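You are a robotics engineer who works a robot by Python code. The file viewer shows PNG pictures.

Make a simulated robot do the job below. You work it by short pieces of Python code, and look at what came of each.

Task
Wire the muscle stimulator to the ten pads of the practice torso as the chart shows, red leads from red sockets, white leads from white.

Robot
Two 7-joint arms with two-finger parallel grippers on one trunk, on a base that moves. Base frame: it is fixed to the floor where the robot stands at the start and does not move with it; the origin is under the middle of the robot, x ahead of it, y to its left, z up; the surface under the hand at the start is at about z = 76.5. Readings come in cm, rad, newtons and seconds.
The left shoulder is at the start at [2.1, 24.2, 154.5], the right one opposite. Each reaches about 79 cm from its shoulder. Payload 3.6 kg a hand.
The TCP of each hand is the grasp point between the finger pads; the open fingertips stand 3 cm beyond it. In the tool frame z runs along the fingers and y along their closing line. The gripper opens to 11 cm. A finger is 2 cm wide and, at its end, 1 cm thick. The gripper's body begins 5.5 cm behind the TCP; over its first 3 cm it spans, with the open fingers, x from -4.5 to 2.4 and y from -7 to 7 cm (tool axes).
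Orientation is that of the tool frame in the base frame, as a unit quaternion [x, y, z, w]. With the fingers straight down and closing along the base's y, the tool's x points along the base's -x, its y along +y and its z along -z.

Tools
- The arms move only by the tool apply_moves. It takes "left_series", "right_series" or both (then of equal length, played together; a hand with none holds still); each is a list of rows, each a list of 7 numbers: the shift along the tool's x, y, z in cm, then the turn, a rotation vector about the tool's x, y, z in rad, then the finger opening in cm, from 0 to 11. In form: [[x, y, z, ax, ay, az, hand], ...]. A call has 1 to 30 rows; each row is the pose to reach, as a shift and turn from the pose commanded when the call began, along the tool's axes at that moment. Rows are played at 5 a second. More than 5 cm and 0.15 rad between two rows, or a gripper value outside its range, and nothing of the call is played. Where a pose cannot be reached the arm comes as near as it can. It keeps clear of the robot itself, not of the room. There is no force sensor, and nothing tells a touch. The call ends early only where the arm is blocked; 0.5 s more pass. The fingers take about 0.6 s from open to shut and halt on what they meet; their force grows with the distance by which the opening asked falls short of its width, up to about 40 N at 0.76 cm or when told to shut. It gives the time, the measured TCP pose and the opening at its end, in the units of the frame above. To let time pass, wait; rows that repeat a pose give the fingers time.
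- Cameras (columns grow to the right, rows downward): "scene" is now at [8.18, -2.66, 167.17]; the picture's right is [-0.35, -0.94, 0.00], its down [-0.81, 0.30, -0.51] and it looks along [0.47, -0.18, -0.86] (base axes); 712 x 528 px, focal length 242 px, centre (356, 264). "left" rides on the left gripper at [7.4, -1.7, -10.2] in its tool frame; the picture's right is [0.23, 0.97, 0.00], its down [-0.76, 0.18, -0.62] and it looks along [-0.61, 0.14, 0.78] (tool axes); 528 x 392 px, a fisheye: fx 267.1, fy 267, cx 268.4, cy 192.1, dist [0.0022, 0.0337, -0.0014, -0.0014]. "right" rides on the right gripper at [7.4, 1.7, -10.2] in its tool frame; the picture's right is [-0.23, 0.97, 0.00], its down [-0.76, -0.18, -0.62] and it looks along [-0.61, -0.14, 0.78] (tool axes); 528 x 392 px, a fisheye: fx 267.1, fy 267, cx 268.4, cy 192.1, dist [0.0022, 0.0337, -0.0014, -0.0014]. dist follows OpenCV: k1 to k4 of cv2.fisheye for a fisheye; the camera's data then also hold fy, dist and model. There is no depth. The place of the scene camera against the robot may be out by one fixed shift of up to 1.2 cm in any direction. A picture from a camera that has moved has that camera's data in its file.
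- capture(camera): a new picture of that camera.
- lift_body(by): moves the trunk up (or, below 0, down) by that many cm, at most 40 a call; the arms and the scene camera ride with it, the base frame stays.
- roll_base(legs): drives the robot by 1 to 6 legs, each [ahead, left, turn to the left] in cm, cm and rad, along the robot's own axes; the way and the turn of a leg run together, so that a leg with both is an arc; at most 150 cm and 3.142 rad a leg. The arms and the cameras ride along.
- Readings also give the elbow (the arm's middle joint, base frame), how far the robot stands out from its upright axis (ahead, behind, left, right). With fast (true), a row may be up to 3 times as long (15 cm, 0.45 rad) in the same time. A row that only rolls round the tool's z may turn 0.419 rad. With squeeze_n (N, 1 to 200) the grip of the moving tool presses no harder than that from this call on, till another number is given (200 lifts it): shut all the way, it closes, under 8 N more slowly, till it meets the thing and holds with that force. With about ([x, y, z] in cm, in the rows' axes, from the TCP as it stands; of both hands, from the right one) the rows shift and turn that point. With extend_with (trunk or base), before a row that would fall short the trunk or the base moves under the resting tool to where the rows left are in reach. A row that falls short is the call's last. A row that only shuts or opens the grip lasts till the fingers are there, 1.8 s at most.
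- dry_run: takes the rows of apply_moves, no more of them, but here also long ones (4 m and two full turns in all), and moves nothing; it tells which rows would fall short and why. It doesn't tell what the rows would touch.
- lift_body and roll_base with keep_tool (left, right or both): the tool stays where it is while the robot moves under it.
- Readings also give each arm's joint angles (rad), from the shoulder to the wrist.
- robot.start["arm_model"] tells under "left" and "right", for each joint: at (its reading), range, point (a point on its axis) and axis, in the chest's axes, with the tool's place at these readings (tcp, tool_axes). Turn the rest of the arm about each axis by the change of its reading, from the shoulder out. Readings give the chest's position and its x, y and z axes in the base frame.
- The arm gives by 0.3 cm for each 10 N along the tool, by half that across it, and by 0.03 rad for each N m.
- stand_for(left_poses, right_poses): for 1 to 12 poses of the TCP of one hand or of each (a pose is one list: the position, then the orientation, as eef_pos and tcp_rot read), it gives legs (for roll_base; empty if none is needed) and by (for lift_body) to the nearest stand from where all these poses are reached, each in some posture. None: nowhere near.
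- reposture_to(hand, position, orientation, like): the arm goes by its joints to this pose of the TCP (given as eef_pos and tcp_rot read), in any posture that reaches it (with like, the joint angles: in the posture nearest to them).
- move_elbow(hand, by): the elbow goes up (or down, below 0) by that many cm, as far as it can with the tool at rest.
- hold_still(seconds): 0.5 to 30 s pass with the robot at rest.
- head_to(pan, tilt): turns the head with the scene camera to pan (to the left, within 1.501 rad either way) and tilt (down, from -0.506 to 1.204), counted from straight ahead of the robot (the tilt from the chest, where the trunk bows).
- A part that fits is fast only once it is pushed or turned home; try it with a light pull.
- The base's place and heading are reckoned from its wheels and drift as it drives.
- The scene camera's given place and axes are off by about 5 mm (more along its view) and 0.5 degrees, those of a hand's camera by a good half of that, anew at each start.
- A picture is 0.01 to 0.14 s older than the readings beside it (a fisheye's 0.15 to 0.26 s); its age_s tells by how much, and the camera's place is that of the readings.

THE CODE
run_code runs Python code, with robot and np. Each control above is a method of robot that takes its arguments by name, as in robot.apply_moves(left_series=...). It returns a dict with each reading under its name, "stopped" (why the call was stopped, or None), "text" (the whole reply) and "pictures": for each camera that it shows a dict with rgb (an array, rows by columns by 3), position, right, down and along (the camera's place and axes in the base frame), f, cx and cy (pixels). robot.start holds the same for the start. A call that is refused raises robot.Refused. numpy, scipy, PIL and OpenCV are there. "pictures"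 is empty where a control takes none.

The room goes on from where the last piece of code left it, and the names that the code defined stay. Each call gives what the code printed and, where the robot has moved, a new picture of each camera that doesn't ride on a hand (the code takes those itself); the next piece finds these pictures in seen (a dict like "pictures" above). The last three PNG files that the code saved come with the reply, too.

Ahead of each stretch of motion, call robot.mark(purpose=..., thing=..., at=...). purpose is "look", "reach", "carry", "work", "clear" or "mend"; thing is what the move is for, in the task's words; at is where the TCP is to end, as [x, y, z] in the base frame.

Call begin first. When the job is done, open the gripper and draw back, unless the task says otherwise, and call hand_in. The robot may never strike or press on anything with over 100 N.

Request:
begin()

```text
The code runs in /workdir/runs/start0.
time: 0.0
left_eef_pos: [28.51, 0.52, 104.28]
left_tcp_rot: [0.0, 1.0, 0.0, 0.0]
left_width: 10.99
left_joint angles: [0.101, -0.065, -0.747, 1.538, 0.698, -2.032, 1.429]
left_elbow: [7.0, 20.01, 123.92]
right_eef_pos: [32.92, -34.2, 104.88]
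right_tcp_rot: [0.0, 1.0, 0.0, 0.001]
right_width: 10.99
right_joint angles: [0.014, 0.014, 0.307, 1.674, 2.443, 2.084, 2.128]
right_elbow: [5.15, -25.24, 123.31]
trunk travel left (down, up): [-65.8, 10.5]
robot x, y, heading: [-0.17, 0.12, -0.002]
stands out: [38.7, 28.6, 30.3, 41.2]
chest position: [0.14, 0.01, 154.47]
chest axes: [[1.0, 0.0, -0.0028], [0.0, 1.0, 0.0001], [0.0028, -0.0001, 1.0]]
head pan, tilt: [-0.36, 1.038]
at 0 s; pictures: scene
```

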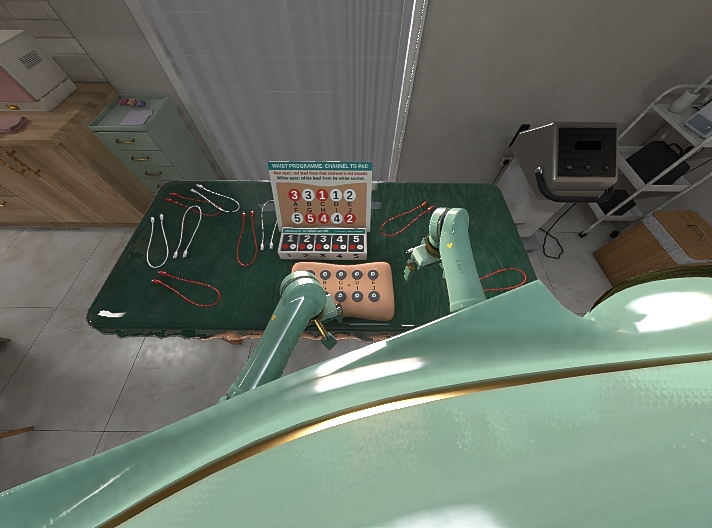

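```python
import numpy as np, cv2, json
from PIL import Image
print({k:(v if k not in('pictures','text') else '...') for k,v in robot.start.items()})
print(robot.start['text'])
P={}
for c in ['scene','left','right']:
    r=robot.capture(camera=c)
    p=r['pictures'][c]; P[c]=p
    print(c,{k:v for k,v in p.items() if k!='rgb'})
im=P['scene']['rgb']
Image.fromarray(im[150:345,80:545]).resize((465*4,195*4),Image.LANCZOS).save('s.png')
Image.fromarray(P['left']['rgb']).resize((1056,784),Image.LANCZOS).save('l.png')
Image.fromarray(P['right']['rgb']).resize((1056,784),Image.LANCZOS).save('r.png')
```

```text
{'stopped': None, 'text': '...', 'time': 0.0, 'left_eef_pos': [28.51, 0.52, 104.28], 'left_tcp_rot': [0.0, 1.0, 0.0, 0.0], 'left_width': 10.99, 'left_joint angles': [0.101, -0.065, -0.747, 1.538, 0.698, -2.032, 1.429], 'left_elbow': [7.0, 20.01, 123.92], 'right_eef_pos': [32.92, -34.2, 104.88], 'right_tcp_rot': [0.0, 1.0, 0.0, 0.001], 'right_width': 10.99, 'right_joint angles': [0.014, 0.014, 0.307, 1.674, 2.443, 2.084, 2.128], 'right_elbow': [5.15, -25.24, 123.31], 'trunk travel left (down, up)': [-65.8, 10.5], 'robot x, y, heading': [-0.17, 0.12, -0.002], 'stands out': [38.7, 28.6, 30.3, 41.2], 'chest position': [0.14, 0.01, 154.47], 'chest axes': [[1.0, 0.0, -0.0028], [0.0, 1.0, 0.0001], [0.0028, -0.0001, 1.0]], 'head pan, tilt': [-0.36, 1.038], 'pictures': '...', 'arm_model': {'left': {'at': [0.10105, -0.06493, -0.747, 1.53833, 0.69866, -2.03244, 1.42995], 'range': [[-1.15192, 2.96706], [-0.40143, 2.56563], [-2.56563, 2.56563], [0.03491, 2.51327], [-2.86234, 2.86234], [-2.86234, 2.86234], [-3.00197, 3.00197]], 'point': [[1.97, 17.39, 0.02], [1.97, 24.19, 0.02], [2.91, 23.58, -9.27], [7.23, 20.18, -30.61], [14.17, 13.79, -32.72], [28.43, 0.48, -31.04], [28.45, 0.48,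 -36.54]], 'axis': [[0.0, -1.0, 0.0001], [0.9949, 0.0, 0.1012], [-0.1009, 0.065, 0.9928], [-0.6808, -0.7322, -0.0213], [-0.7284, 0.6798, -0.0859], [-0.8588, -0.1215, 0.4977], [-0.0029, 0.0001, 1.0]], 'slides': [False, False, False, False, False, False, False], 'tcp': [28.49, 0.48, -50.04], 'tool_axes': [[-1.0, 0.0, -0.0029], [0.0, 1.0, -0.0001], [0.0029, -0.0001, -1.0]]}, 'right': {'at': [0.01466, 0.01379, 0.30718, 1.67377, 2.44329, 2.08462, 2.12703], 'range': [[-1.15192, 2.96706], [-0.40143, 2.56563], [-2.56563, 2.56563], [0.03491, 2.51327], [-2.86234, 2.86234], [-2.86234, 2.86234], [-3.00197, 3.00197]], 'point': [[1.97, -17.35, 0.03], [1.97, -24.15, 0.03], [2.1, -24.28, -9.33], [5.21, -25.47, -31.11], [14.26, -28.36, -32.89], [32.79, -34.22, -30.52], [32.81, -34.21, -36.02]], 'axis': [[0.0, -1.0, 0.0001], [-0.9999, 0.0, -0.0148], [0.0148, -0.0138, -0.9998], [-0.3025, -0.9531, 0.0087], [0.9465, -0.2993, 0.1209], [0.7368, 0.4575, -0.4979], [0.0029, 0.0004, -1.0]], 'slides': [False, False, False, False, False, False, False], 'tcp': [32.85, -34.21, -49.52], 'tool_axes': [[-1.0, -0.0001, -0.0029], [-0.0001, 1.0, 0.0004], [0.0029, 0.0004, -1.0]]}}}
time: 0.0
left_eef_pos: [28.51, 0.52, 104.28]
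left_tcp_rot: [0.0, 1.0, 0.0, 0.0]
left_width: 10.99
left_joint angles: [0.101, -0.065, -0.747, 1.538, 0.698, -2.032, 1.429]
left_elbow: [7.0, 20.01, 123.92]
right_eef_pos: [32.92, -34.2, 104.88]
right_tcp_rot: [0.0, 1.0, 0.0, 0.001]
right_width: 10.99
right_joint angles: [0.014, 0.014, 0.307, 1.674, 2.443, 2.084, 2.128]
right_elbow: [5.15, -25.24, 123.31]
trunk travel left (down, up): [-65.8, 10.5]
robot x, y, heading: [-0.17, 0.12, -0.002]
stands out: [38.7, 28.6, 30.3, 41.2]
chest position: [0.14, 0.01, 154.47]
chest axes: [[1.0, 0.0, -0.0028], [0.0, 1.0, 0.0001], [0.0028, -0.0001, 1.0]]
head pan, tilt: [-0.36, 1.038]
scene {'position': array([  8.18,  -2.66, 167.17]), 'right': array([-0.3524, -0.9358,  0.    ]), 'down': array([-0.8066,  0.3038, -0.507 ]), 'along': array([ 0.4745, -0.1787, -0.862 ]), 'f': 242.2, 'cx': 356.0, 'cy': 264.0, 'age_s': 0.044}
left {'position': array([ 21.19,  -1.38, 114.66]), 'right': array([-0.228 ,  0.9736,  0.0019]), 'down': array([0.7614, 0.1771, 0.6235]), 'along': array([ 0.6068,  0.1436, -0.7817]), 'f': 267.1, 'cx': 268.4, 'cy': 192.1, 'fy': 267.0, 'dist': array([ 0.0022,  0.0337, -0.0014, -0.0014]), 'model': 'fisheye', 'age_s': 0.219}
right {'position': array([ 25.5 , -32.51, 115.11]), 'right': array([2.282e-01, 9.737e-01, 8.000e-04]), 'down': array([ 0.7608, -0.1788,  0.6239]), 'along': array([ 0.6075, -0.1417, -0.7815]), 'f': 267.1, 'cx': 268.4, 'cy': 192.1, 'fy': 267.0, 'dist': array([ 0.0022,  0.0337, -0.0014, -0.0014]), 'model': 'fisheye', 'age_s': 0.178}
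at 0 s; pictures: s.png, l.png, r.png
```

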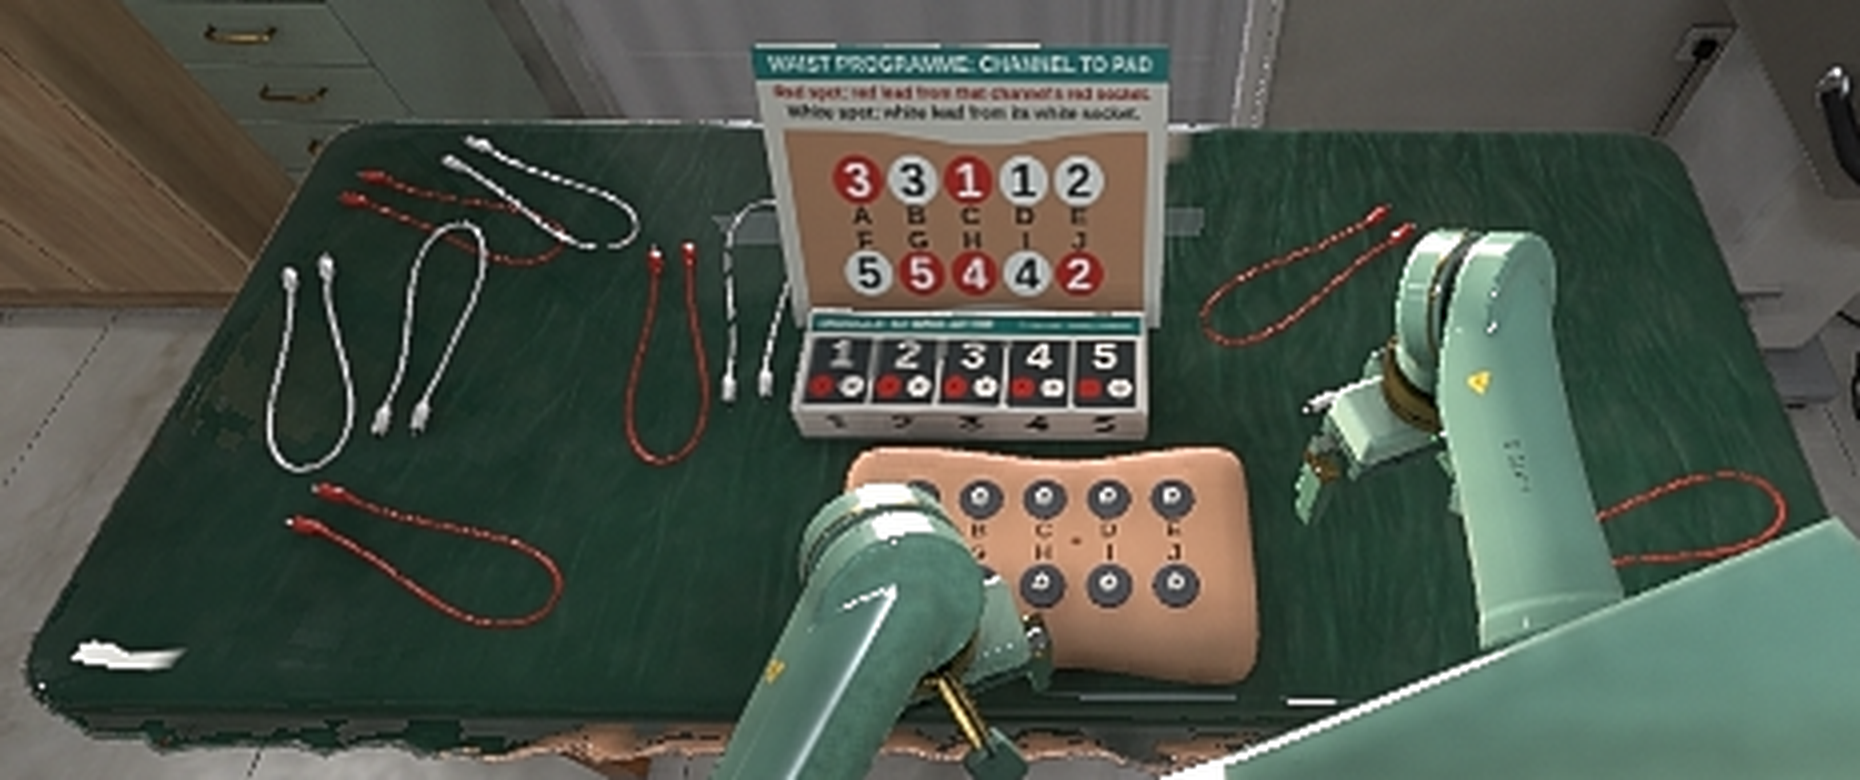

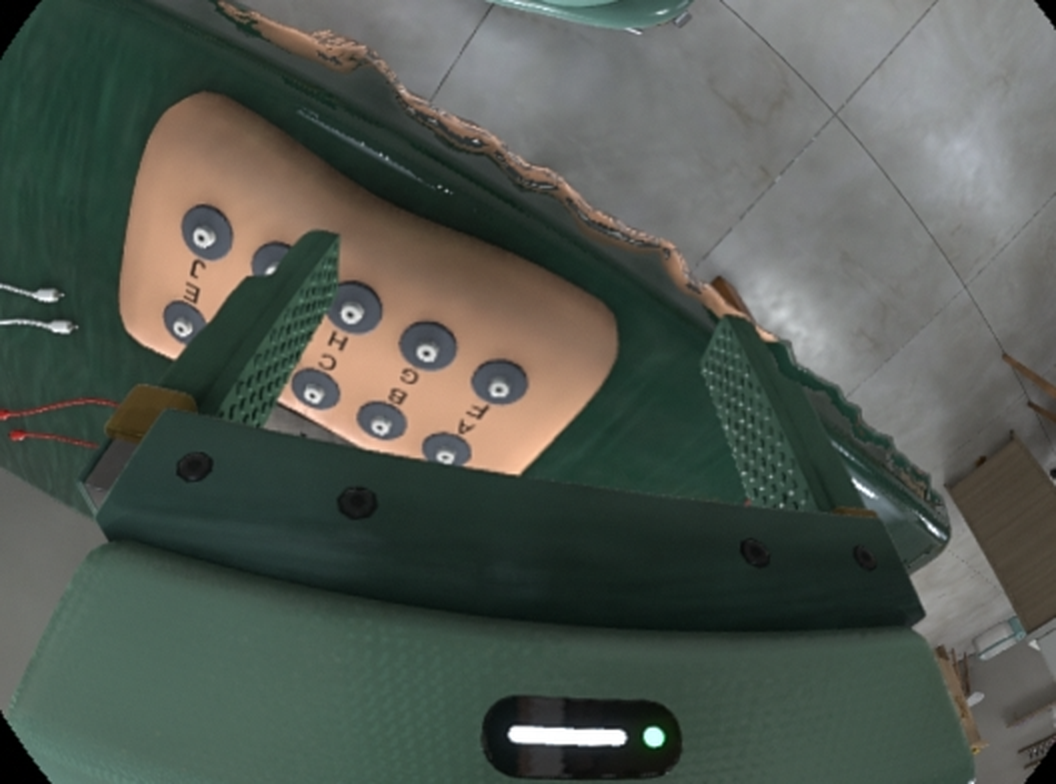

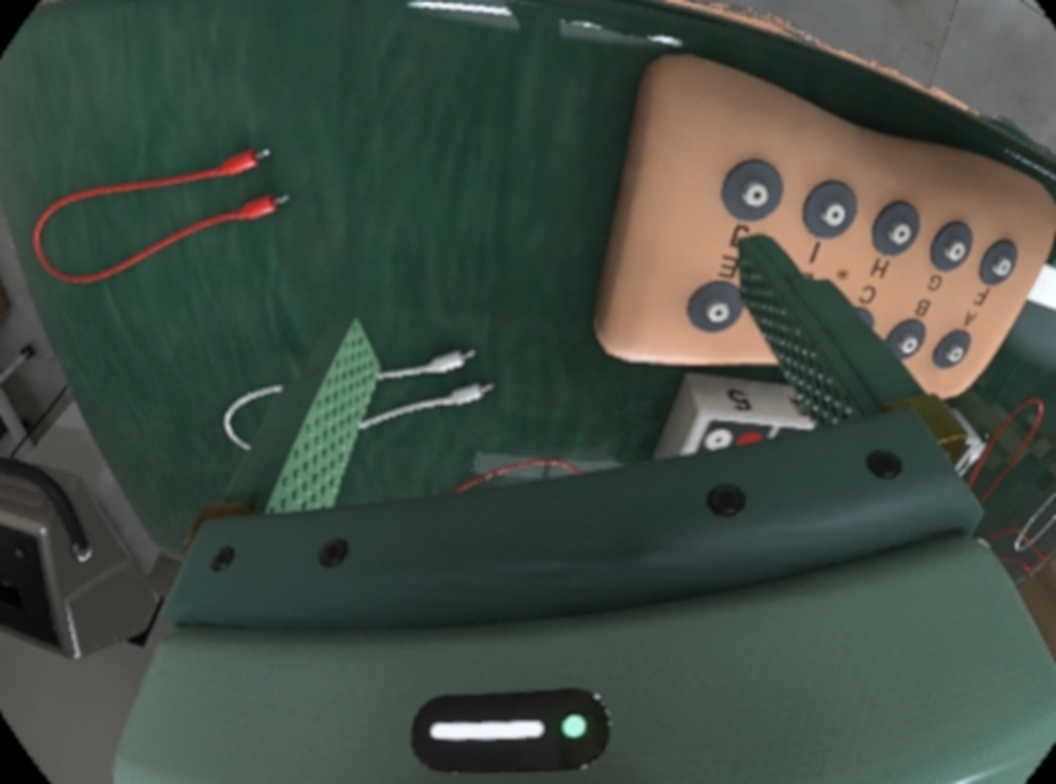

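```python
from scipy.spatial.transform import Rotation as Rot, Slerp
from scipy.optimize import least_squares
def crop(p,x0,y0,x1,y1,s,name=None,grid=True):
    im=p['rgb'] if isinstance(p,dict) else p
    x0=max(0,int(x0));y0=max(0,int(y0));x1=min(im.shape[1],int(x1));y1=min(im.shape[0],int(y1))
    c=cv2.resize(np.ascontiguousarray(im[y0:y1,x0:x1]),None,fx=s,fy=s,interpolation=cv2.INTER_CUBIC)
    if grid:
        st=10 if s>=5 else 20 if s>=3 else 50
        for x in range((x0//st+1)*st,x1,st):
            X=int((x-x0+0.5)*s); cv2.line(c,(X,0),(X,8),(255,255,0),1); cv2.putText(c,str(x),(X-12,20),0,0.4,(255,255,0),1)
        for y in range((y0//st+1)*st,y1,st):
            Y=int((y-y0+0.5)*s); cv2.line(c,(0,Y),(8,Y),(255,255,0),1); cv2.putText(c,str(y),(10,Y+4),0,0.4,(255,255,0),1)
    if name: Image.fromarray(c).save(name)
    return c
def Kd(p): return np.array([[p['f'],0,p['cx']],[0,p.get('fy',p['f']),p['cy']],[0,0,1.]])
def camR(p):
    M=np.array([p['right'],p['down'],p['along']]).T
    U,_,Vt=np.linalg.svd(M); return U@Vt
def ray(p,uv):
    uv=np.array(uv,float).reshape(-1,2)
    if 'dist' in p:
        xd=(uv-[p['cx'],p['cy']])/[p['f'],p['fy']]
        td=np.linalg.norm(xd,axis=1); t=td.copy(); k=p['dist']
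        for _ in range(12):
            f=t*(1+k[0]*t**2+k[1]*t**4+k[2]*t**6+k[3]*t**8)-td
            df=1+3*k[0]*t**2+5*k[1]*t**4+7*k[2]*t**6+9*k[3]*t**8
            t=t-f/df
        d=np.c_[xd/np.maximum(td,1e-9)[:,None]*np.sin(t)[:,None],np.cos(t)]
    else:
        d=np.c_[(uv-[p['cx'],p['cy']])/p['f'],np.ones(len(uv))]; d/=np.linalg.norm(d,axis=1)[:,None]
    return d@camR(p).T
def proj(p,X):
    X=np.array(X,float).reshape(-1,3); c=(X-p['position'])@camR(p)
    if 'dist' in p:
        r=np.linalg.norm(c[:,:2],axis=1); t=np.arctan2(r,c[:,2]); k=p['dist']
        td=t*(1+k[0]*t**2+k[1]*t**4+k[2]*t**6+k[3]*t**8)
        return c[:,:2]/np.maximum(r,1e-9)[:,None]*td[:,None]*[p['f'],p['fy']]+[p['cx'],p['cy']]
    return c[:,:2]/c[:,2:]*p['f']+[p['cx'],p['cy']]
def onz(p,uv,z):
    d=ray(p,uv); return p['position']+d*((z-p['position'][2])/d[:,2])[:,None]
def tri(obs):
    A=np.zeros((3,3));b=np.zeros(3)
    for p,uv in obs:
        d=ray(p,uv)[0]; M=np.eye(3)-np.outer(d,d); A+=M;b+=M@p['position']
    X=np.linalg.solve(A,b)
    return X,[np.round(proj(p,X)[0]-uv,1) for p,uv in obs]
np.set_printoptions(precision=2,suppress=True,linewidth=160)
crop(P['scene'],262,155,402,325,7,'s.png')
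crop(P['right'],90,55,260,215,7,'l.png')
crop(P['right'],290,20,528,240,5,'r.png')
```

```text
at 0 s; pictures: s.png, l.png, r.png
```

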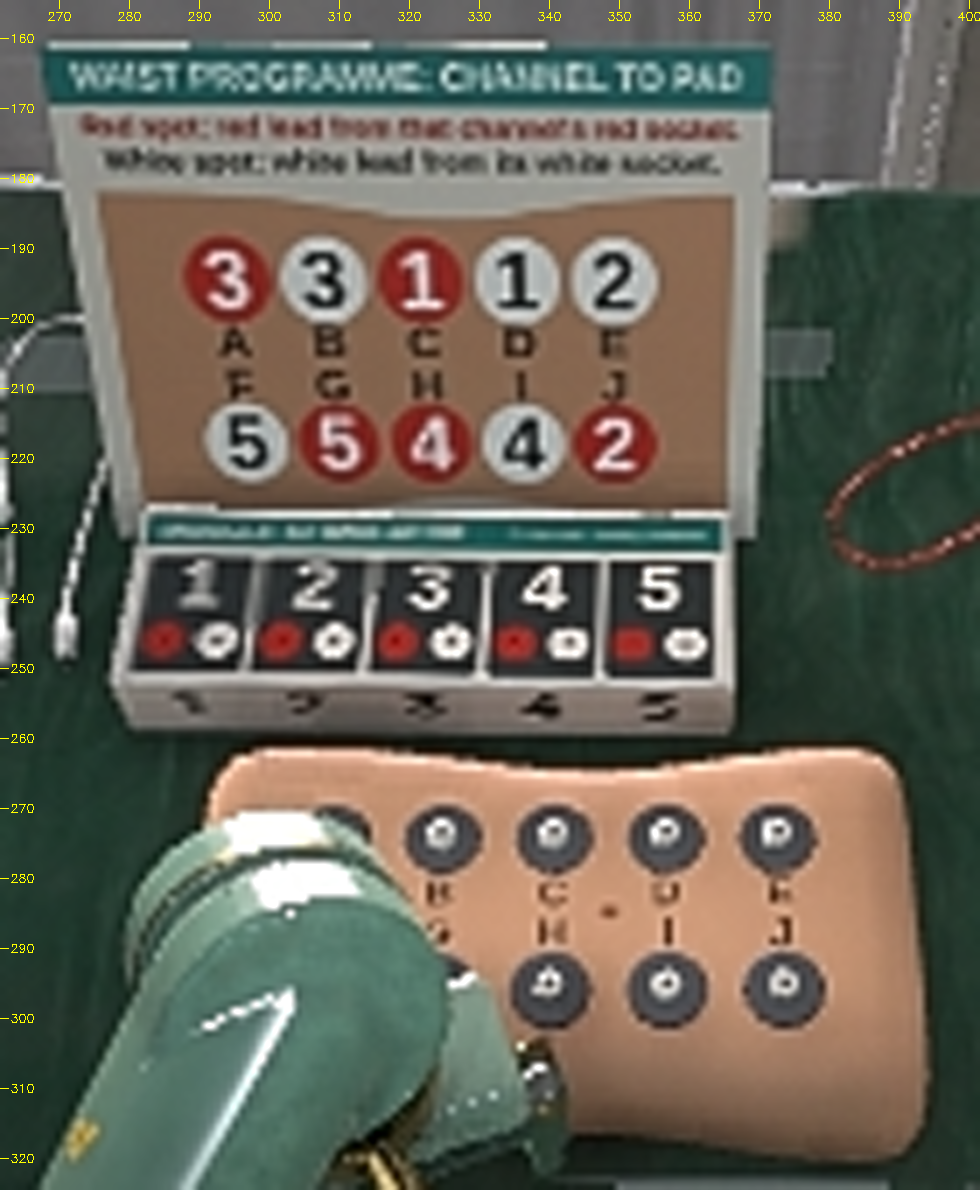

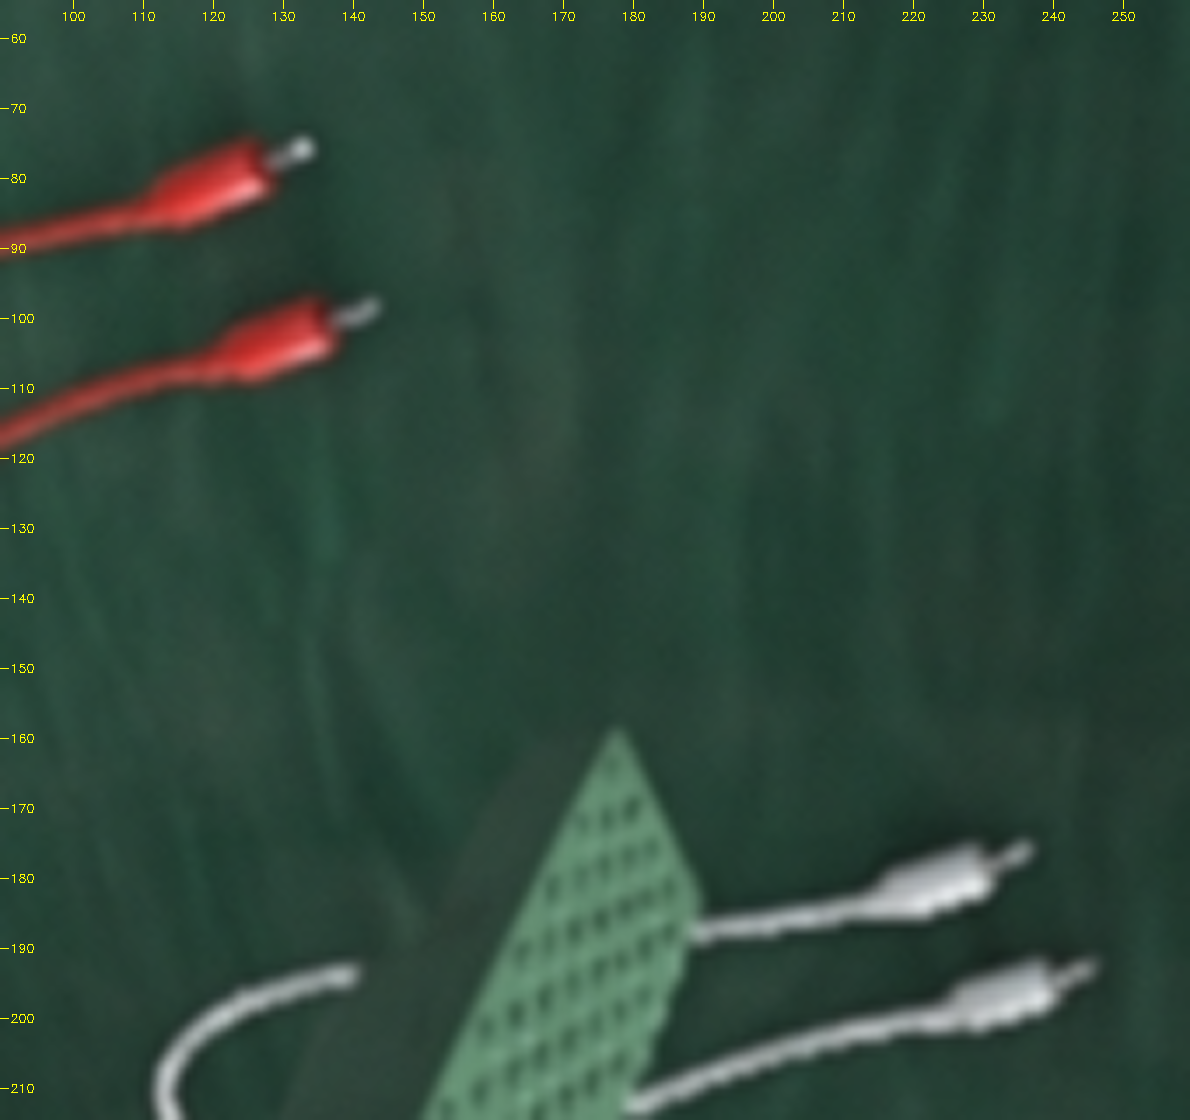

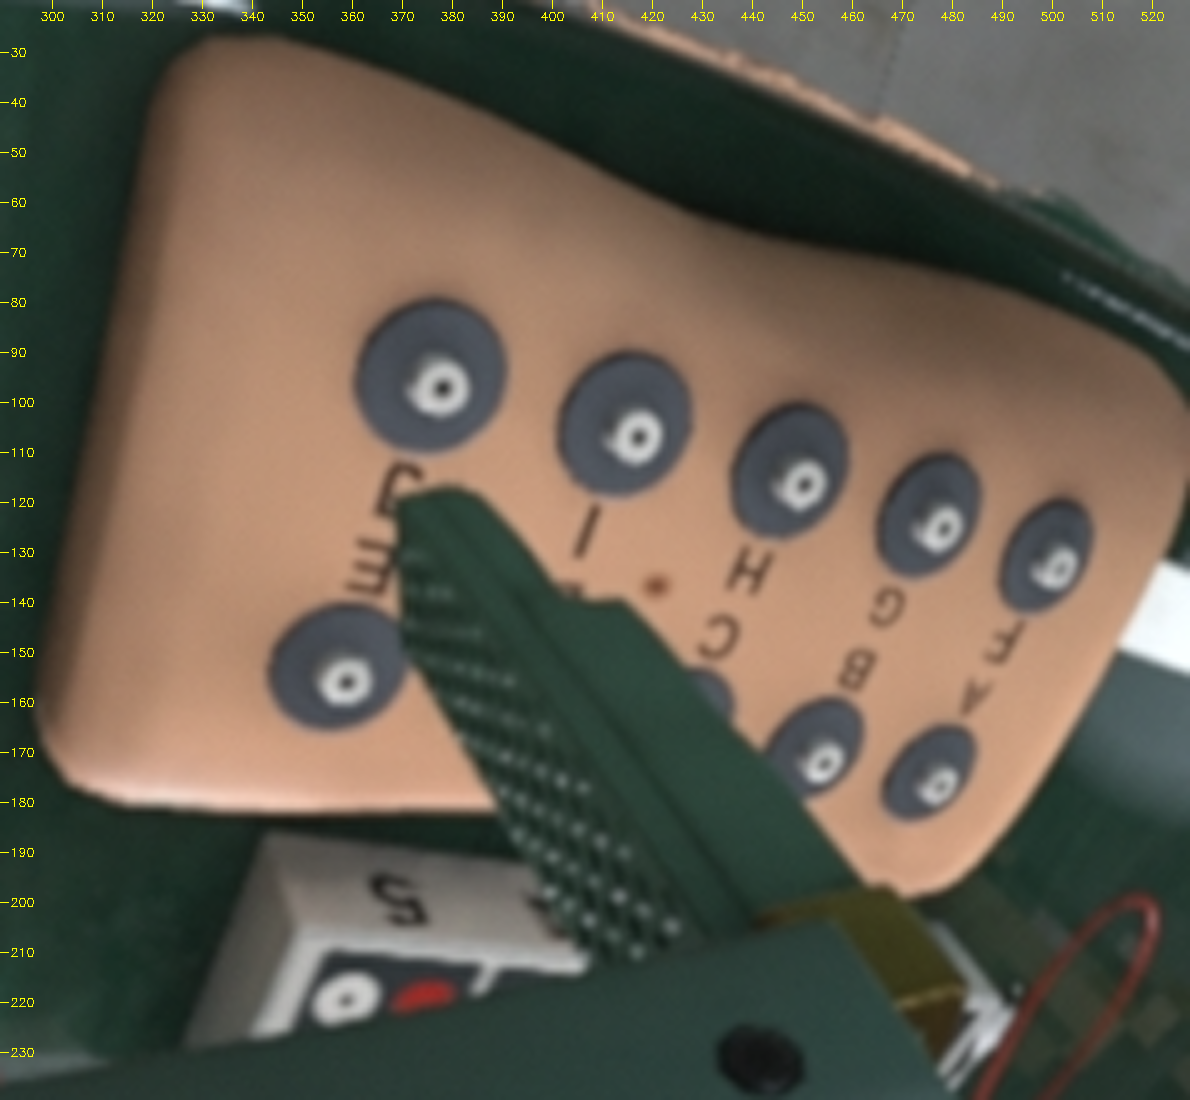

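```python
crop(P['left'],70,85,280,250,5,'l.png')
crop(P['left'],0,125,60,235,7,'r.png')
crop(P['scene'],140,175,290,315,7,'s.png')
```

```text
at 0 s; pictures: l.png, r.png, s.png
```

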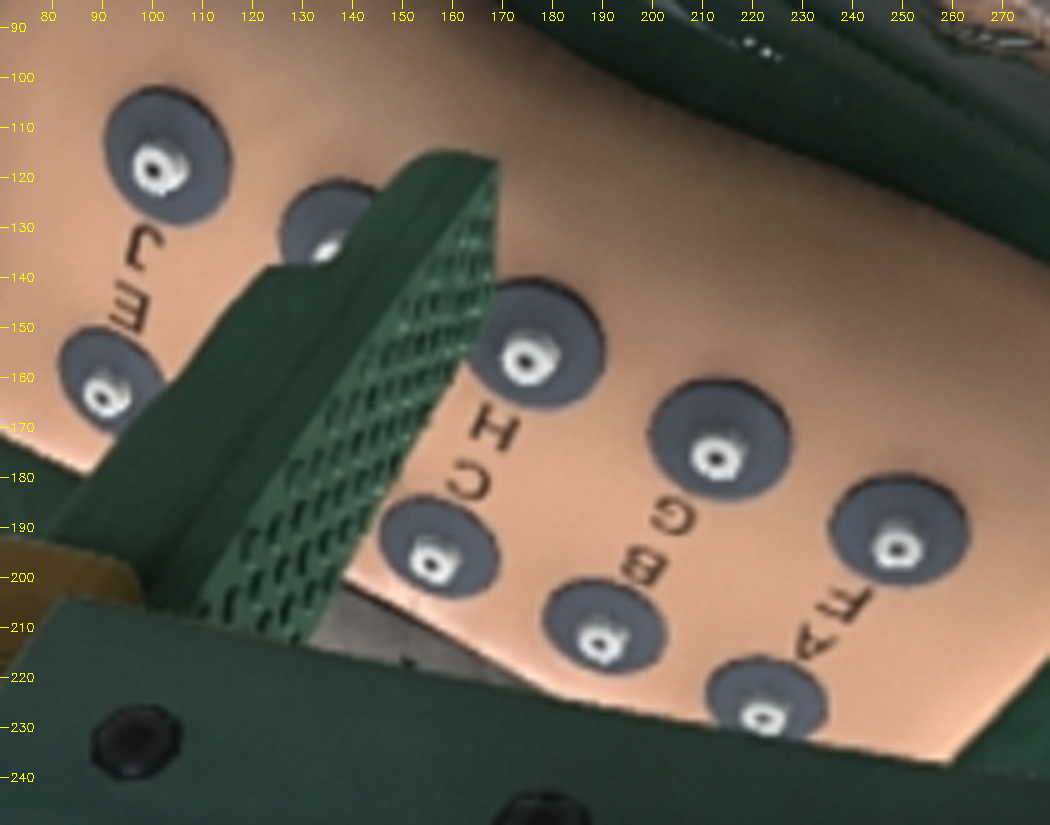

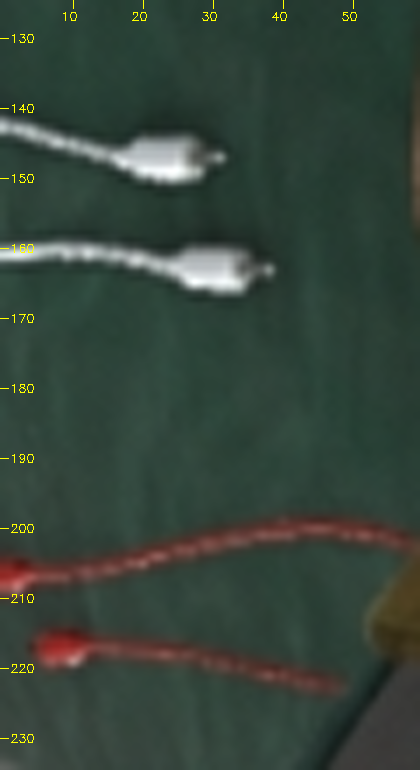

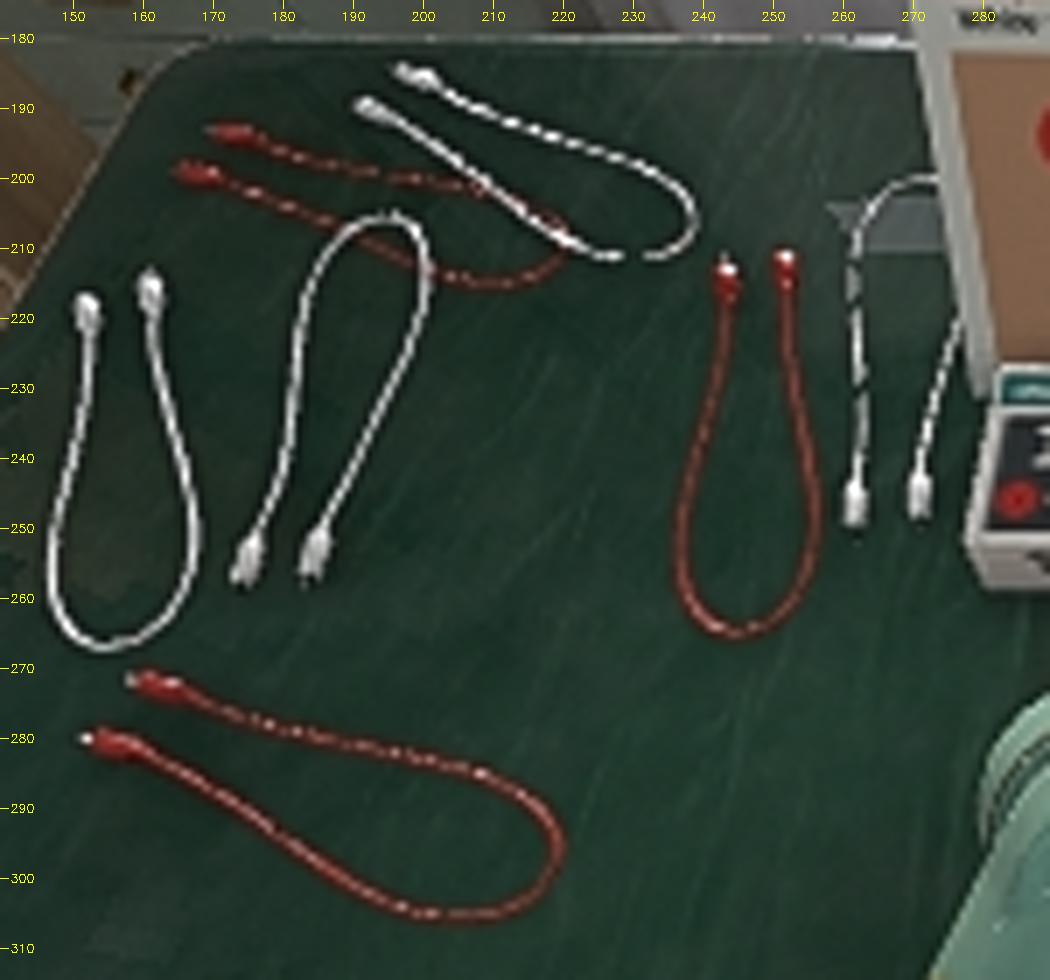

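```python
P0=P
obsL={'J':(100.3,118.5),'E':(90.3,164),'H':(174.7,156.7),'G':(212.8,176.1),'F':(249,194.5),'C':(155.8,197.3),'B':(189.4,213.1),'A':(222.3,228.2)}
obsR={'J':(378.2,97.1),'I':(417.4,106.9),'H':(450.4,116.4),'G':(477.6,125.2),'F':(500.8,133.3),'E':(359,155.8),'B':(454.2,172),'A':(477.2,176.7)}
obsS={'B':(324.4,273.5),'C':(340.3,273.5),'D':(356.2,273.5),'E':(372.2,273.4),'H':(339.7,295),'I':(356.6,295),'J':(373.5,295)}
for k in 'ABCDEFGHIJ':
    o=[]
    if k in obsL:o.append((P['left'],obsL[k]))
    if k in obsR:o.append((P['right'],obsR[k]))
    if len(o)==2:
        X,e=tri(o); print(k,X,e, (proj(P['scene'],X)[0]-obsS[k]) if k in obsS else '')
print('white plug tips',tri([(P['left'],(31.5,147)),(P['right'],(236.8,175.7))]),tri([(P['left'],(38.5,163)),(P['right'],(246,192.5))]))
print('5w',tri([(P['scene'],(359.3,246.6)),(P['right'],(358.8,219.6))]))
for n,uv in dict(rt1=(134,75.5),rb1=(127,78.6),rc1=(114,83.6),rd1=(109,85),rt2=(143.5,98),rb2=(136.5,101),rc2=(124,105.6),wt1=(236.8,175.7),wb1=(230,179),wc1=(218,182.5),wt2=(246,192.5),wb2=(239.5,195.3),wc2=(227,198.6)).items():
    print(n,onz(P['right'],uv,77.2))
# top view
def ortho(p,z,x0=10,x1=100,y0=-85,y1=75,s=10):
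    xs=np.arange(x1,x0,-1/s); ys=np.arange(y1,y0,-1/s)
    G=np.stack(np.meshgrid(xs,ys,indexing='ij'),-1).reshape(-1,2)
    uv=proj(p,np.c_[G,np.full(len(G),z)]).reshape(len(xs),len(ys),2).astype(np.float32)
    o=cv2.remap(p['rgb'],uv[...,0],uv[...,1],cv2.INTER_CUBIC)
    st=10 if s<20 else 2 if s<60 else 1
    for x in range(int(np.ceil(x0/st))*st,int(x1)+1,st):
        Y=int((x1-x)*s); cv2.line(o,(0,Y),(8,Y),(255,255,0),1); cv2.putText(o,str(x),(10,Y+4),0,0.45,(255,255,0),1)
        for y in range(int(np.ceil(y0/st))*st,int(y1)+1,st):
            cv2.circle(o,(int((y1-y)*s),Y),1,(0,255,255),-1)
    for y in range(int(np.ceil(y0/st))*st,int(y1)+1,st):
        X=int((y1-y)*s); cv2.line(o,(X,0),(X,8),(255,255,0),1); cv2.putText(o,str(y),(X-10,22),0,0.45,(255,255,0),1)
    return o
Image.fromarray(ortho(P['scene'],77,x0=-5,x1=120,y0=-85,y1=85,s=9)).save('s.png')
```

```text
A [54.74 -1.49 83.76] [array([-0.1,  0.8]), array([-0.2, -0.8])] 
B [52.49 -7.24 83.86] [array([-0.1,  1. ]), array([-0.3, -0.9])] [2.31 3.71]
E [ 46.13 -24.33  83.89] [array([-0.1,  1.1]), array([-0.3, -1.1])] [1.66 3.61]
F [46.48  1.61 83.69] [array([-0.1,  0.8]), array([-0.2, -0.7])] 
G [44.31 -4.13 83.73] [array([-0.1,  0.9]), array([-0.2, -0.8])] 
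H [42.09 -9.85 83.89] [array([-0.1,  1.1]), array([-0.3, -1.1])] [2.13 3.48]
J [ 37.83 -21.27  83.94] [array([-0. ,  1.1]), array([-0.4, -1.2])] [1.42 3.32]
white plug tips (array([ 49.46, -43.69,  77.9 ]), [array([-0.,  1.]), array([-0.4, -1.1])]) (array([ 53.49, -43.23,  77.68]), [array([-0.1,  1.1]), array([-0.4, -1.2])])
5w (array([ 62.07, -24.26,  81.89]), [array([-0.4,  1.4]), array([-1.3,  3.1])])
rt1 [[ 28.44 -53.97  77.2 ]]
rb1 [[ 28.45 -55.33  77.2 ]]
rc1 [[ 28.35 -57.9   77.2 ]]
rd1 [[ 28.22 -58.89  77.2 ]]
rt2 [[ 32.33 -53.99  77.2 ]]
rb2 [[ 32.38 -55.38  77.2 ]]
rc2 [[ 32.33 -57.92  77.2 ]]
wt1 [[ 50.15 -43.91  77.2 ]]
wb1 [[ 50.55 -45.29  77.2 ]]
wc1 [[ 50.77 -47.65  77.2 ]]
wt2 [[ 54.13 -43.38  77.2 ]]
wb2 [[ 54.49 -44.74  77.2 ]]
wc2 [[ 54.71 -47.26  77.2 ]]
at 0 s; pictures: s.png
```

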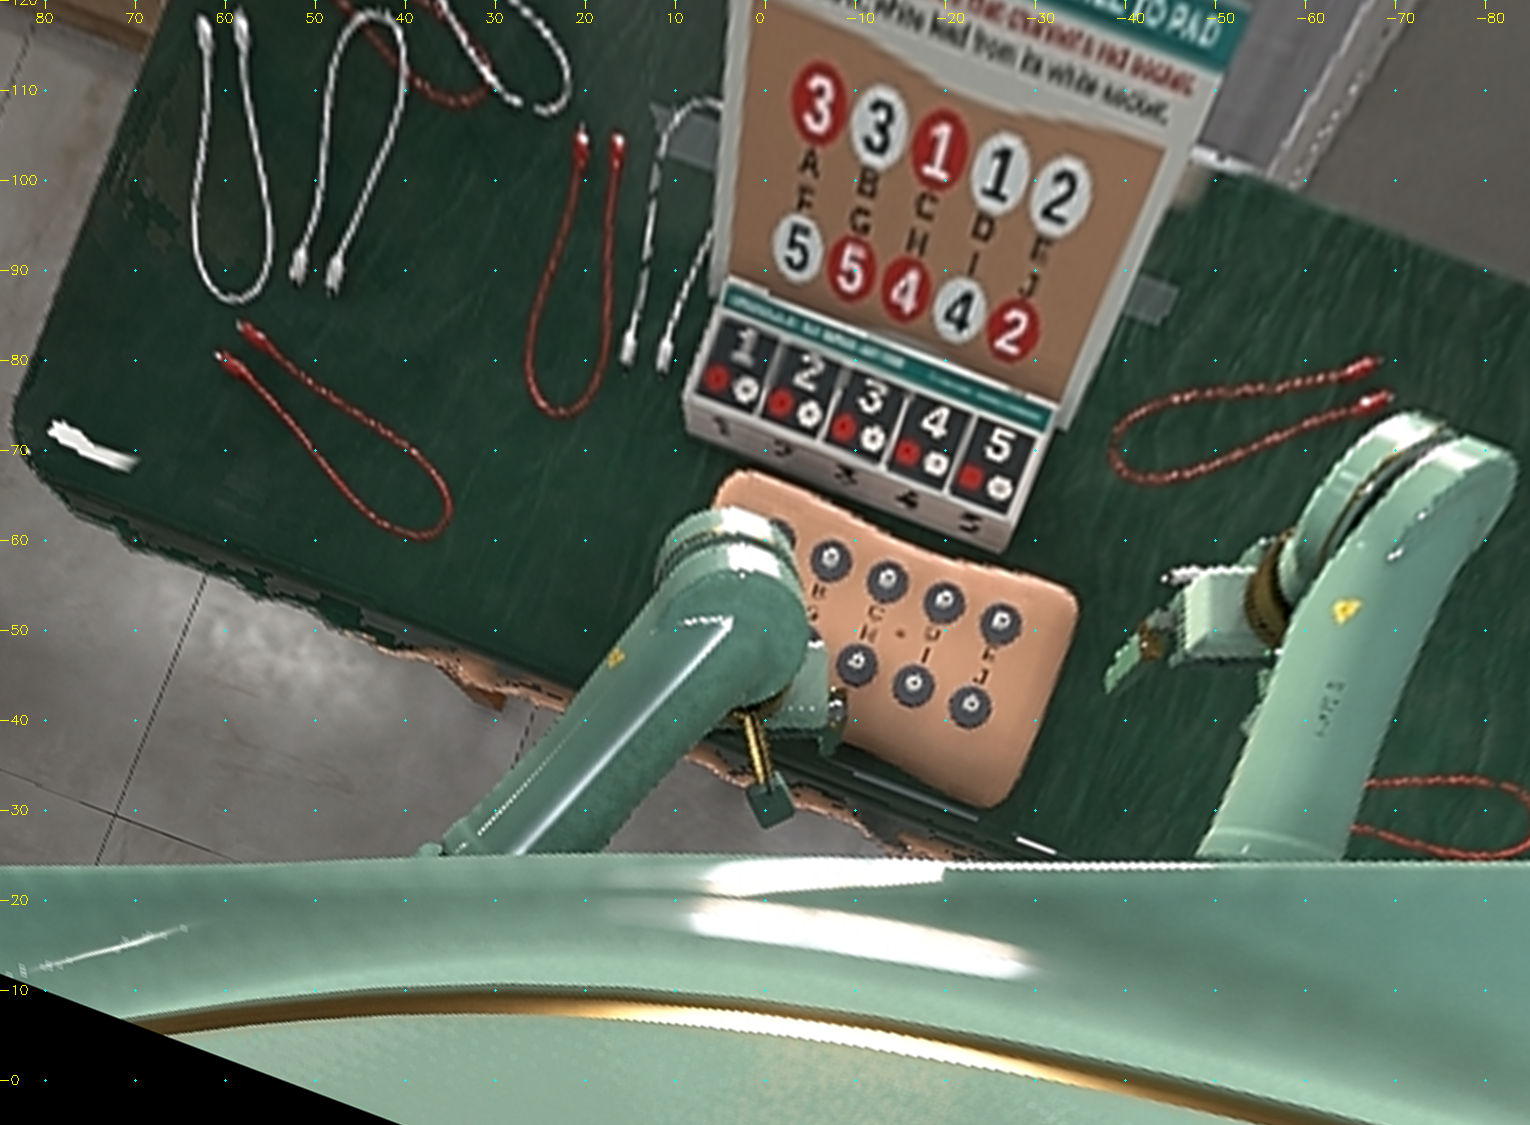

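```python
import time
H0=-0.361
def Rz(a): return Rot.from_rotvec([0,0,a]).as_matrix()
RT=Rz(H0)
def B2T(X): return np.array(X)@RT
def T2B(X): return np.array(X)@RT.T
def toT(p):
    q=dict(p)
    for k in ['position','right','down','along']: q[k]=B2T(p[k])
    return q
sT=toT(P0['scene'])
# correct the scene camera by the pad residuals
sTc=dict(sT); sTc['cx']=356-1.9; sTc['cy']=264-3.5
Image.fromarray(ortho(sTc,77,x0=15,x1=135,y0=-80,y1=120,s=8)).save('s.png')
print('base front',[B2T(onz(P0['left'],uv,z)) for z in (10,25) for uv in [(250,2),(310,15),(343,8)]])
print('table edge',B2T(onz(P0['left'],[(180,10),(260,60),(340,115)],76.5)))
for z in (81,82):
  print(onz(sTc,[(285,246),(292.4,246),(301.7,246),(309.2,246),(318.2,246),(325.8,246),(335,246.3),(342.5,246.3),(351.7,246.6),(359.3,246.6)],z))
print('chart bottom',onz(sTc,[(279,231),(369,231)],76.5), 'top',[onz(sTc,[(268,161),(371.5,161)],z) for z in (95,100,105,110)])
print('stim',onz(sTc,[(277.5,252),(366.5,252.5),(282,227),(365.5,227.7)],81.7),onz(sTc,[(280,259),(366,259.5)],76.5))
print([m for m in dir(robot) if not m.startswith('_')])
```

```text
base front [array([[20.99, -1.03, 10.  ]]), array([[12.67, 19.52, 10.  ]]), array([[ 2.82, 27.55, 10.  ]]), array([[20.89,  0.  , 25.  ]]), array([[13.76, 17.61, 25.  ]]), array([[ 5.32, 24.49, 25.  ]])]
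table edge [[26.14 -4.12 76.5 ]
 [26.68  9.14 76.5 ]
 [26.67 23.92 76.5 ]]
[[66.45 30.01 81.  ]
 [66.45 26.85 81.  ]
 [66.46 22.87 81.  ]
 [66.46 19.66 81.  ]
 [66.46 15.81 81.  ]
 [66.47 12.56 81.  ]
 [66.32  8.61 81.  ]
 [66.32  5.41 81.  ]
 [66.17  1.47 81.  ]
 [66.17 -1.77 81.  ]]
[[65.78 29.67 82.  ]
 [65.78 26.54 82.  ]
 [65.79 22.61 82.  ]
 [65.79 19.44 82.  ]
 [65.79 15.63 82.  ]
 [65.79 12.42 82.  ]
 [65.65  8.52 82.  ]
 [65.65  5.35 82.  ]
 [65.5   1.46 82.  ]
 [65.5  -1.75 82.  ]]
chart bottom [[77.91 35.59 76.5 ]
 [77.94 -6.51 76.5 ]] top [array([[103.64,  39.73,  95.  ],
       [103.67,  -7.45,  95.  ]]), array([[ 97.05,  37.  , 100.  ],
       [ 97.09,  -6.91, 100.  ]]), array([[ 90.47,  34.28, 105.  ],
       [ 90.5 ,  -6.36, 105.  ]]), array([[ 83.88,  31.56, 110.  ],
       [ 83.91,  -5.82, 110.  ]])]
stim [[62.96 32.47 81.7 ]
 [62.75 -4.73 81.7 ]
 [76.16 32.59 81.7 ]
 [75.8  -4.61 81.7 ]] [[62.66 32.75 76.5 ]
 [62.44 -4.74 76.5 ]]
['Refused', 'start']
at 0 s; pictures: s.png
```

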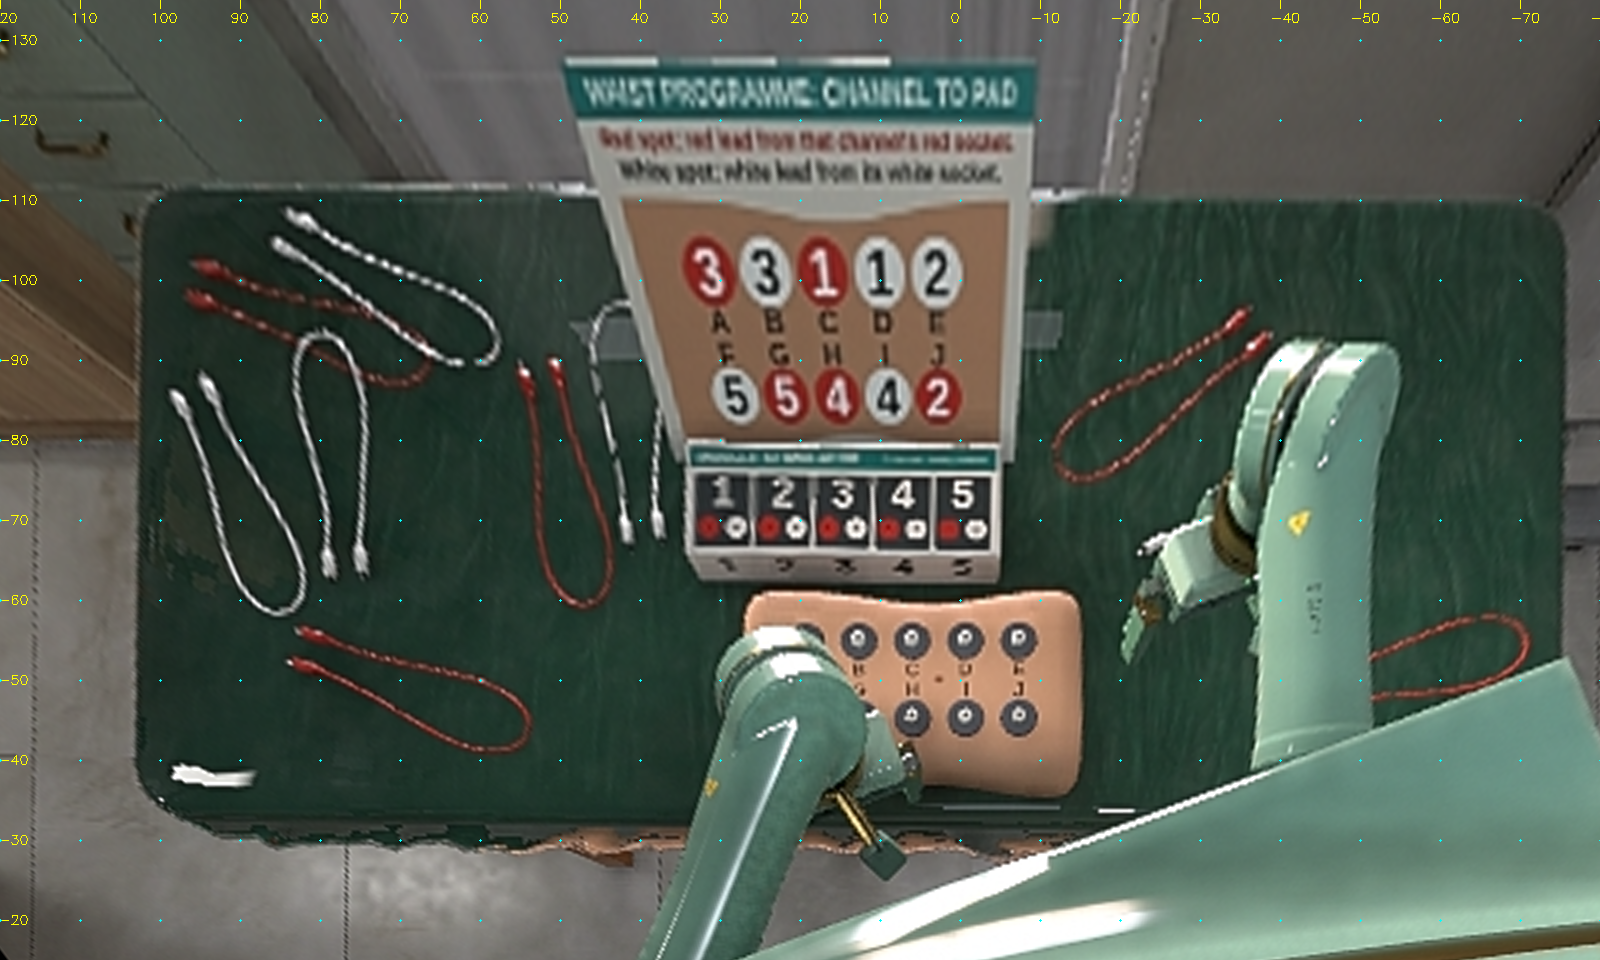

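```python
def toolR(hd,tilt,camtop):
    # hd: heading (table frame) the fingers point to, tilt: from straight down; camtop: camera (+x) on upper side
    h=np.array([np.cos(hd),np.sin(hd),0]);up=np.array([0,0,1.])
    z=np.sin(tilt)*h-np.cos(tilt)*up
    x=np.cos(tilt)*h+np.sin(tilt)*up
    if not camtop:x=-x
    return np.array([x,np.cross(z,x),z]).T
def poseB(pT,R): return list(map(float,T2B(pT)))+list(map(float,Rot.from_matrix(RT@R).as_quat()))
d=np.radians
def sf(hand,poses):
    r=robot.stand_for(**{hand+'_poses':[poseB(*p) for p in poses]})
    return r
r=sf('left',[([65,20,85],toolR(0,d(40),False))]); print({k:v for k,v in r.items() if k!='pictures'})
for nm,p,hd in [('W3',(106,83,79),60),('R2',(99,94,79),70),('W1',(86,95,79),25),('R3',(87,52,79),5),('W2',(66,77,79),180),('W4',(70,40,79),180),('R1',(54,81,79),75)]:
    for ct in (True,False):
        print(nm,ct,sf('left',[(p,toolR(d(hd),d(48),ct))])['text'][:300].replace('\n',' | '))
```

```text
{'stopped': None, 'text': 'legs: []\nby: -60.0', 'legs': [], 'by': -60.0}
W3 True legs: [[90.0, 97.5, 0.0], [0.0, 0.0, -1.571]] | by: -50.0
W3 False legs: [[112.5, 90.0, 0.0], [0.0, 0.0, -1.571]] | by: -50.0
R2 True legs: [[37.5, 60.0, 0.0], [0.0, 0.0, -1.047]] | by: -50.0
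R2 False legs: [[37.5, 60.0, 0.0], [0.0, 0.0, -1.047]] | by: -50.0
W1 True legs: [[30.0, 37.5, 0.0], [0.0, 0.0, -0.524]] | by: -50.0
W1 False legs: [[30.0, 37.5, 0.0], [0.0, 0.0, -0.524]] | by: -50.0
R3 True legs: [[15.0, 7.5, 0.0], [0.0, 0.0, -0.524]] | by: -50.0
R3 False legs: [[15.0, 7.5, 0.0], [0.0, 0.0, -0.524]] | by: -50.0
W2 True legs: [[30.0, 37.5, 0.0], [0.0, 0.0, -1.047]] | by: -50.0
W2 False legs: [[30.0, 37.5, 0.0], [0.0, 0.0, -1.047]] | by: -50.0
W4 True legs: [[22.5, 22.5, 0.0], [0.0, 0.0, -1.047]] | by: -50.0
W4 False legs: [[22.5, 22.5, 0.0], [0.0, 0.0, -1.047]] | by: -50.0
R1 True legs: [[7.5, 7.5, 0.0]] | by: -60.0
R1 False legs: [[7.5, 7.5, 0.0]] | by: -60.0
at 0 s; pictures: scene
```

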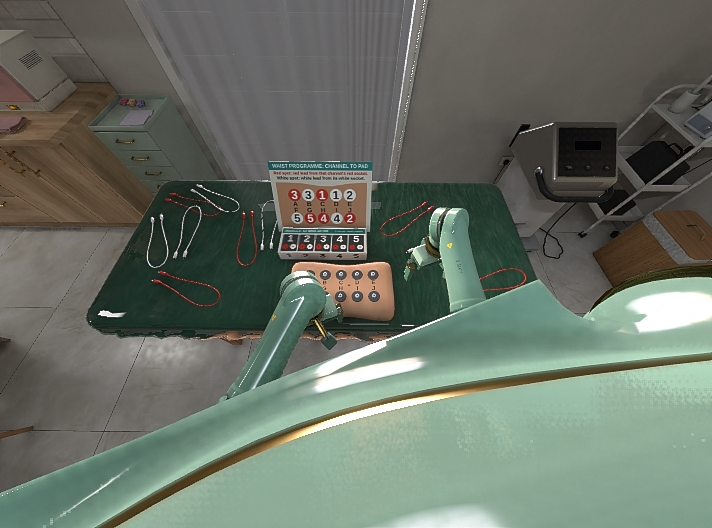

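```python
lT=toT(P0['left']); rT=toT(P0['right'])
crop(P0['scene'],80,300,420,400,4,'s.png')
crop(P0['left'],180,0,528,300,3,'l.png')
AM=robot.start['arm_model']
def fk(hand,q,full=False):
    m=AM[hand]; R=np.eye(3); t=np.zeros(3); pts=[];axs=[]
    for i in range(7):
        a=np.array(m['axis'][i]);a=a/np.linalg.norm(a);p=np.array(m['point'][i])
        pts.append(R@p+t);axs.append(R@a)
        th=q[i]-m['at'][i]; K=np.array([[0,-a[2],a[1]],[a[2],0,-a[0]],[-a[1],a[0],0]])
        Ri=np.eye(3)+np.sin(th)*K+(1-np.cos(th))*K@K
        t=R@(p-Ri@p)+t; R=R@Ri
    P_=R@np.array(m['tcp'])+t; Rt=R@np.array(m['tool_axes']).T
    return (P_,Rt,np.array(pts),np.array(axs)) if full else (P_,Rt)
for h in ('left','right'):
    p,R,pts,axs=fk(h,np.zeros(7),True); print(h,p,R,pts,axs,sep='\n')
print(tri([(sTc,(241,342)),(lT,(358,141))]))
```

```text
left
[  1.99  24.19 -78.98]
[[-1. -0.  0.]
 [-0.  1. -0.]
 [-0. -0. -1.]]
[[  1.97  17.39   0.02]
 [  1.97  24.19   0.02]
 [  1.97  24.19  -9.34]
 [  4.89  24.18 -31.18]
 [  1.98  24.18 -40.4 ]
 [  1.99  24.18 -59.98]
 [  1.99  24.19 -65.48]]
[[ 0.   -1.    0.  ]
 [ 1.   -0.    0.  ]
 [-0.    0.    1.  ]
 [-0.   -1.    0.  ]
 [-0.    0.    1.  ]
 [-0.   -0.87  0.5 ]
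 [-0.    0.    1.  ]]
right
[  1.98 -24.17 -78.96]
[[-1. -0.  0.]
 [-0.  1. -0.]
 [-0. -0. -1.]]
[[  1.97 -17.35   0.03]
 [  1.97 -24.15   0.03]
 [  1.96 -24.15  -9.33]
 [  4.89 -24.16 -31.17]
 [  1.98 -24.16 -40.38]
 [  1.98 -24.16 -59.96]
 [  1.98 -24.16 -65.46]]
[[ 0.   -1.    0.  ]
 [-1.    0.   -0.  ]
 [ 0.   -0.   -1.  ]
 [ 0.   -1.    0.  ]
 [ 0.   -0.   -1.  ]
 [ 0.   -0.87 -0.5 ]
 [ 0.   -0.   -1.  ]]
(array([43.75, 75.57,  1.09]), [array([ 0.1, -0.5]), array([ 0.4, -0.5])])
at 0 s; pictures: s.png, l.png
```

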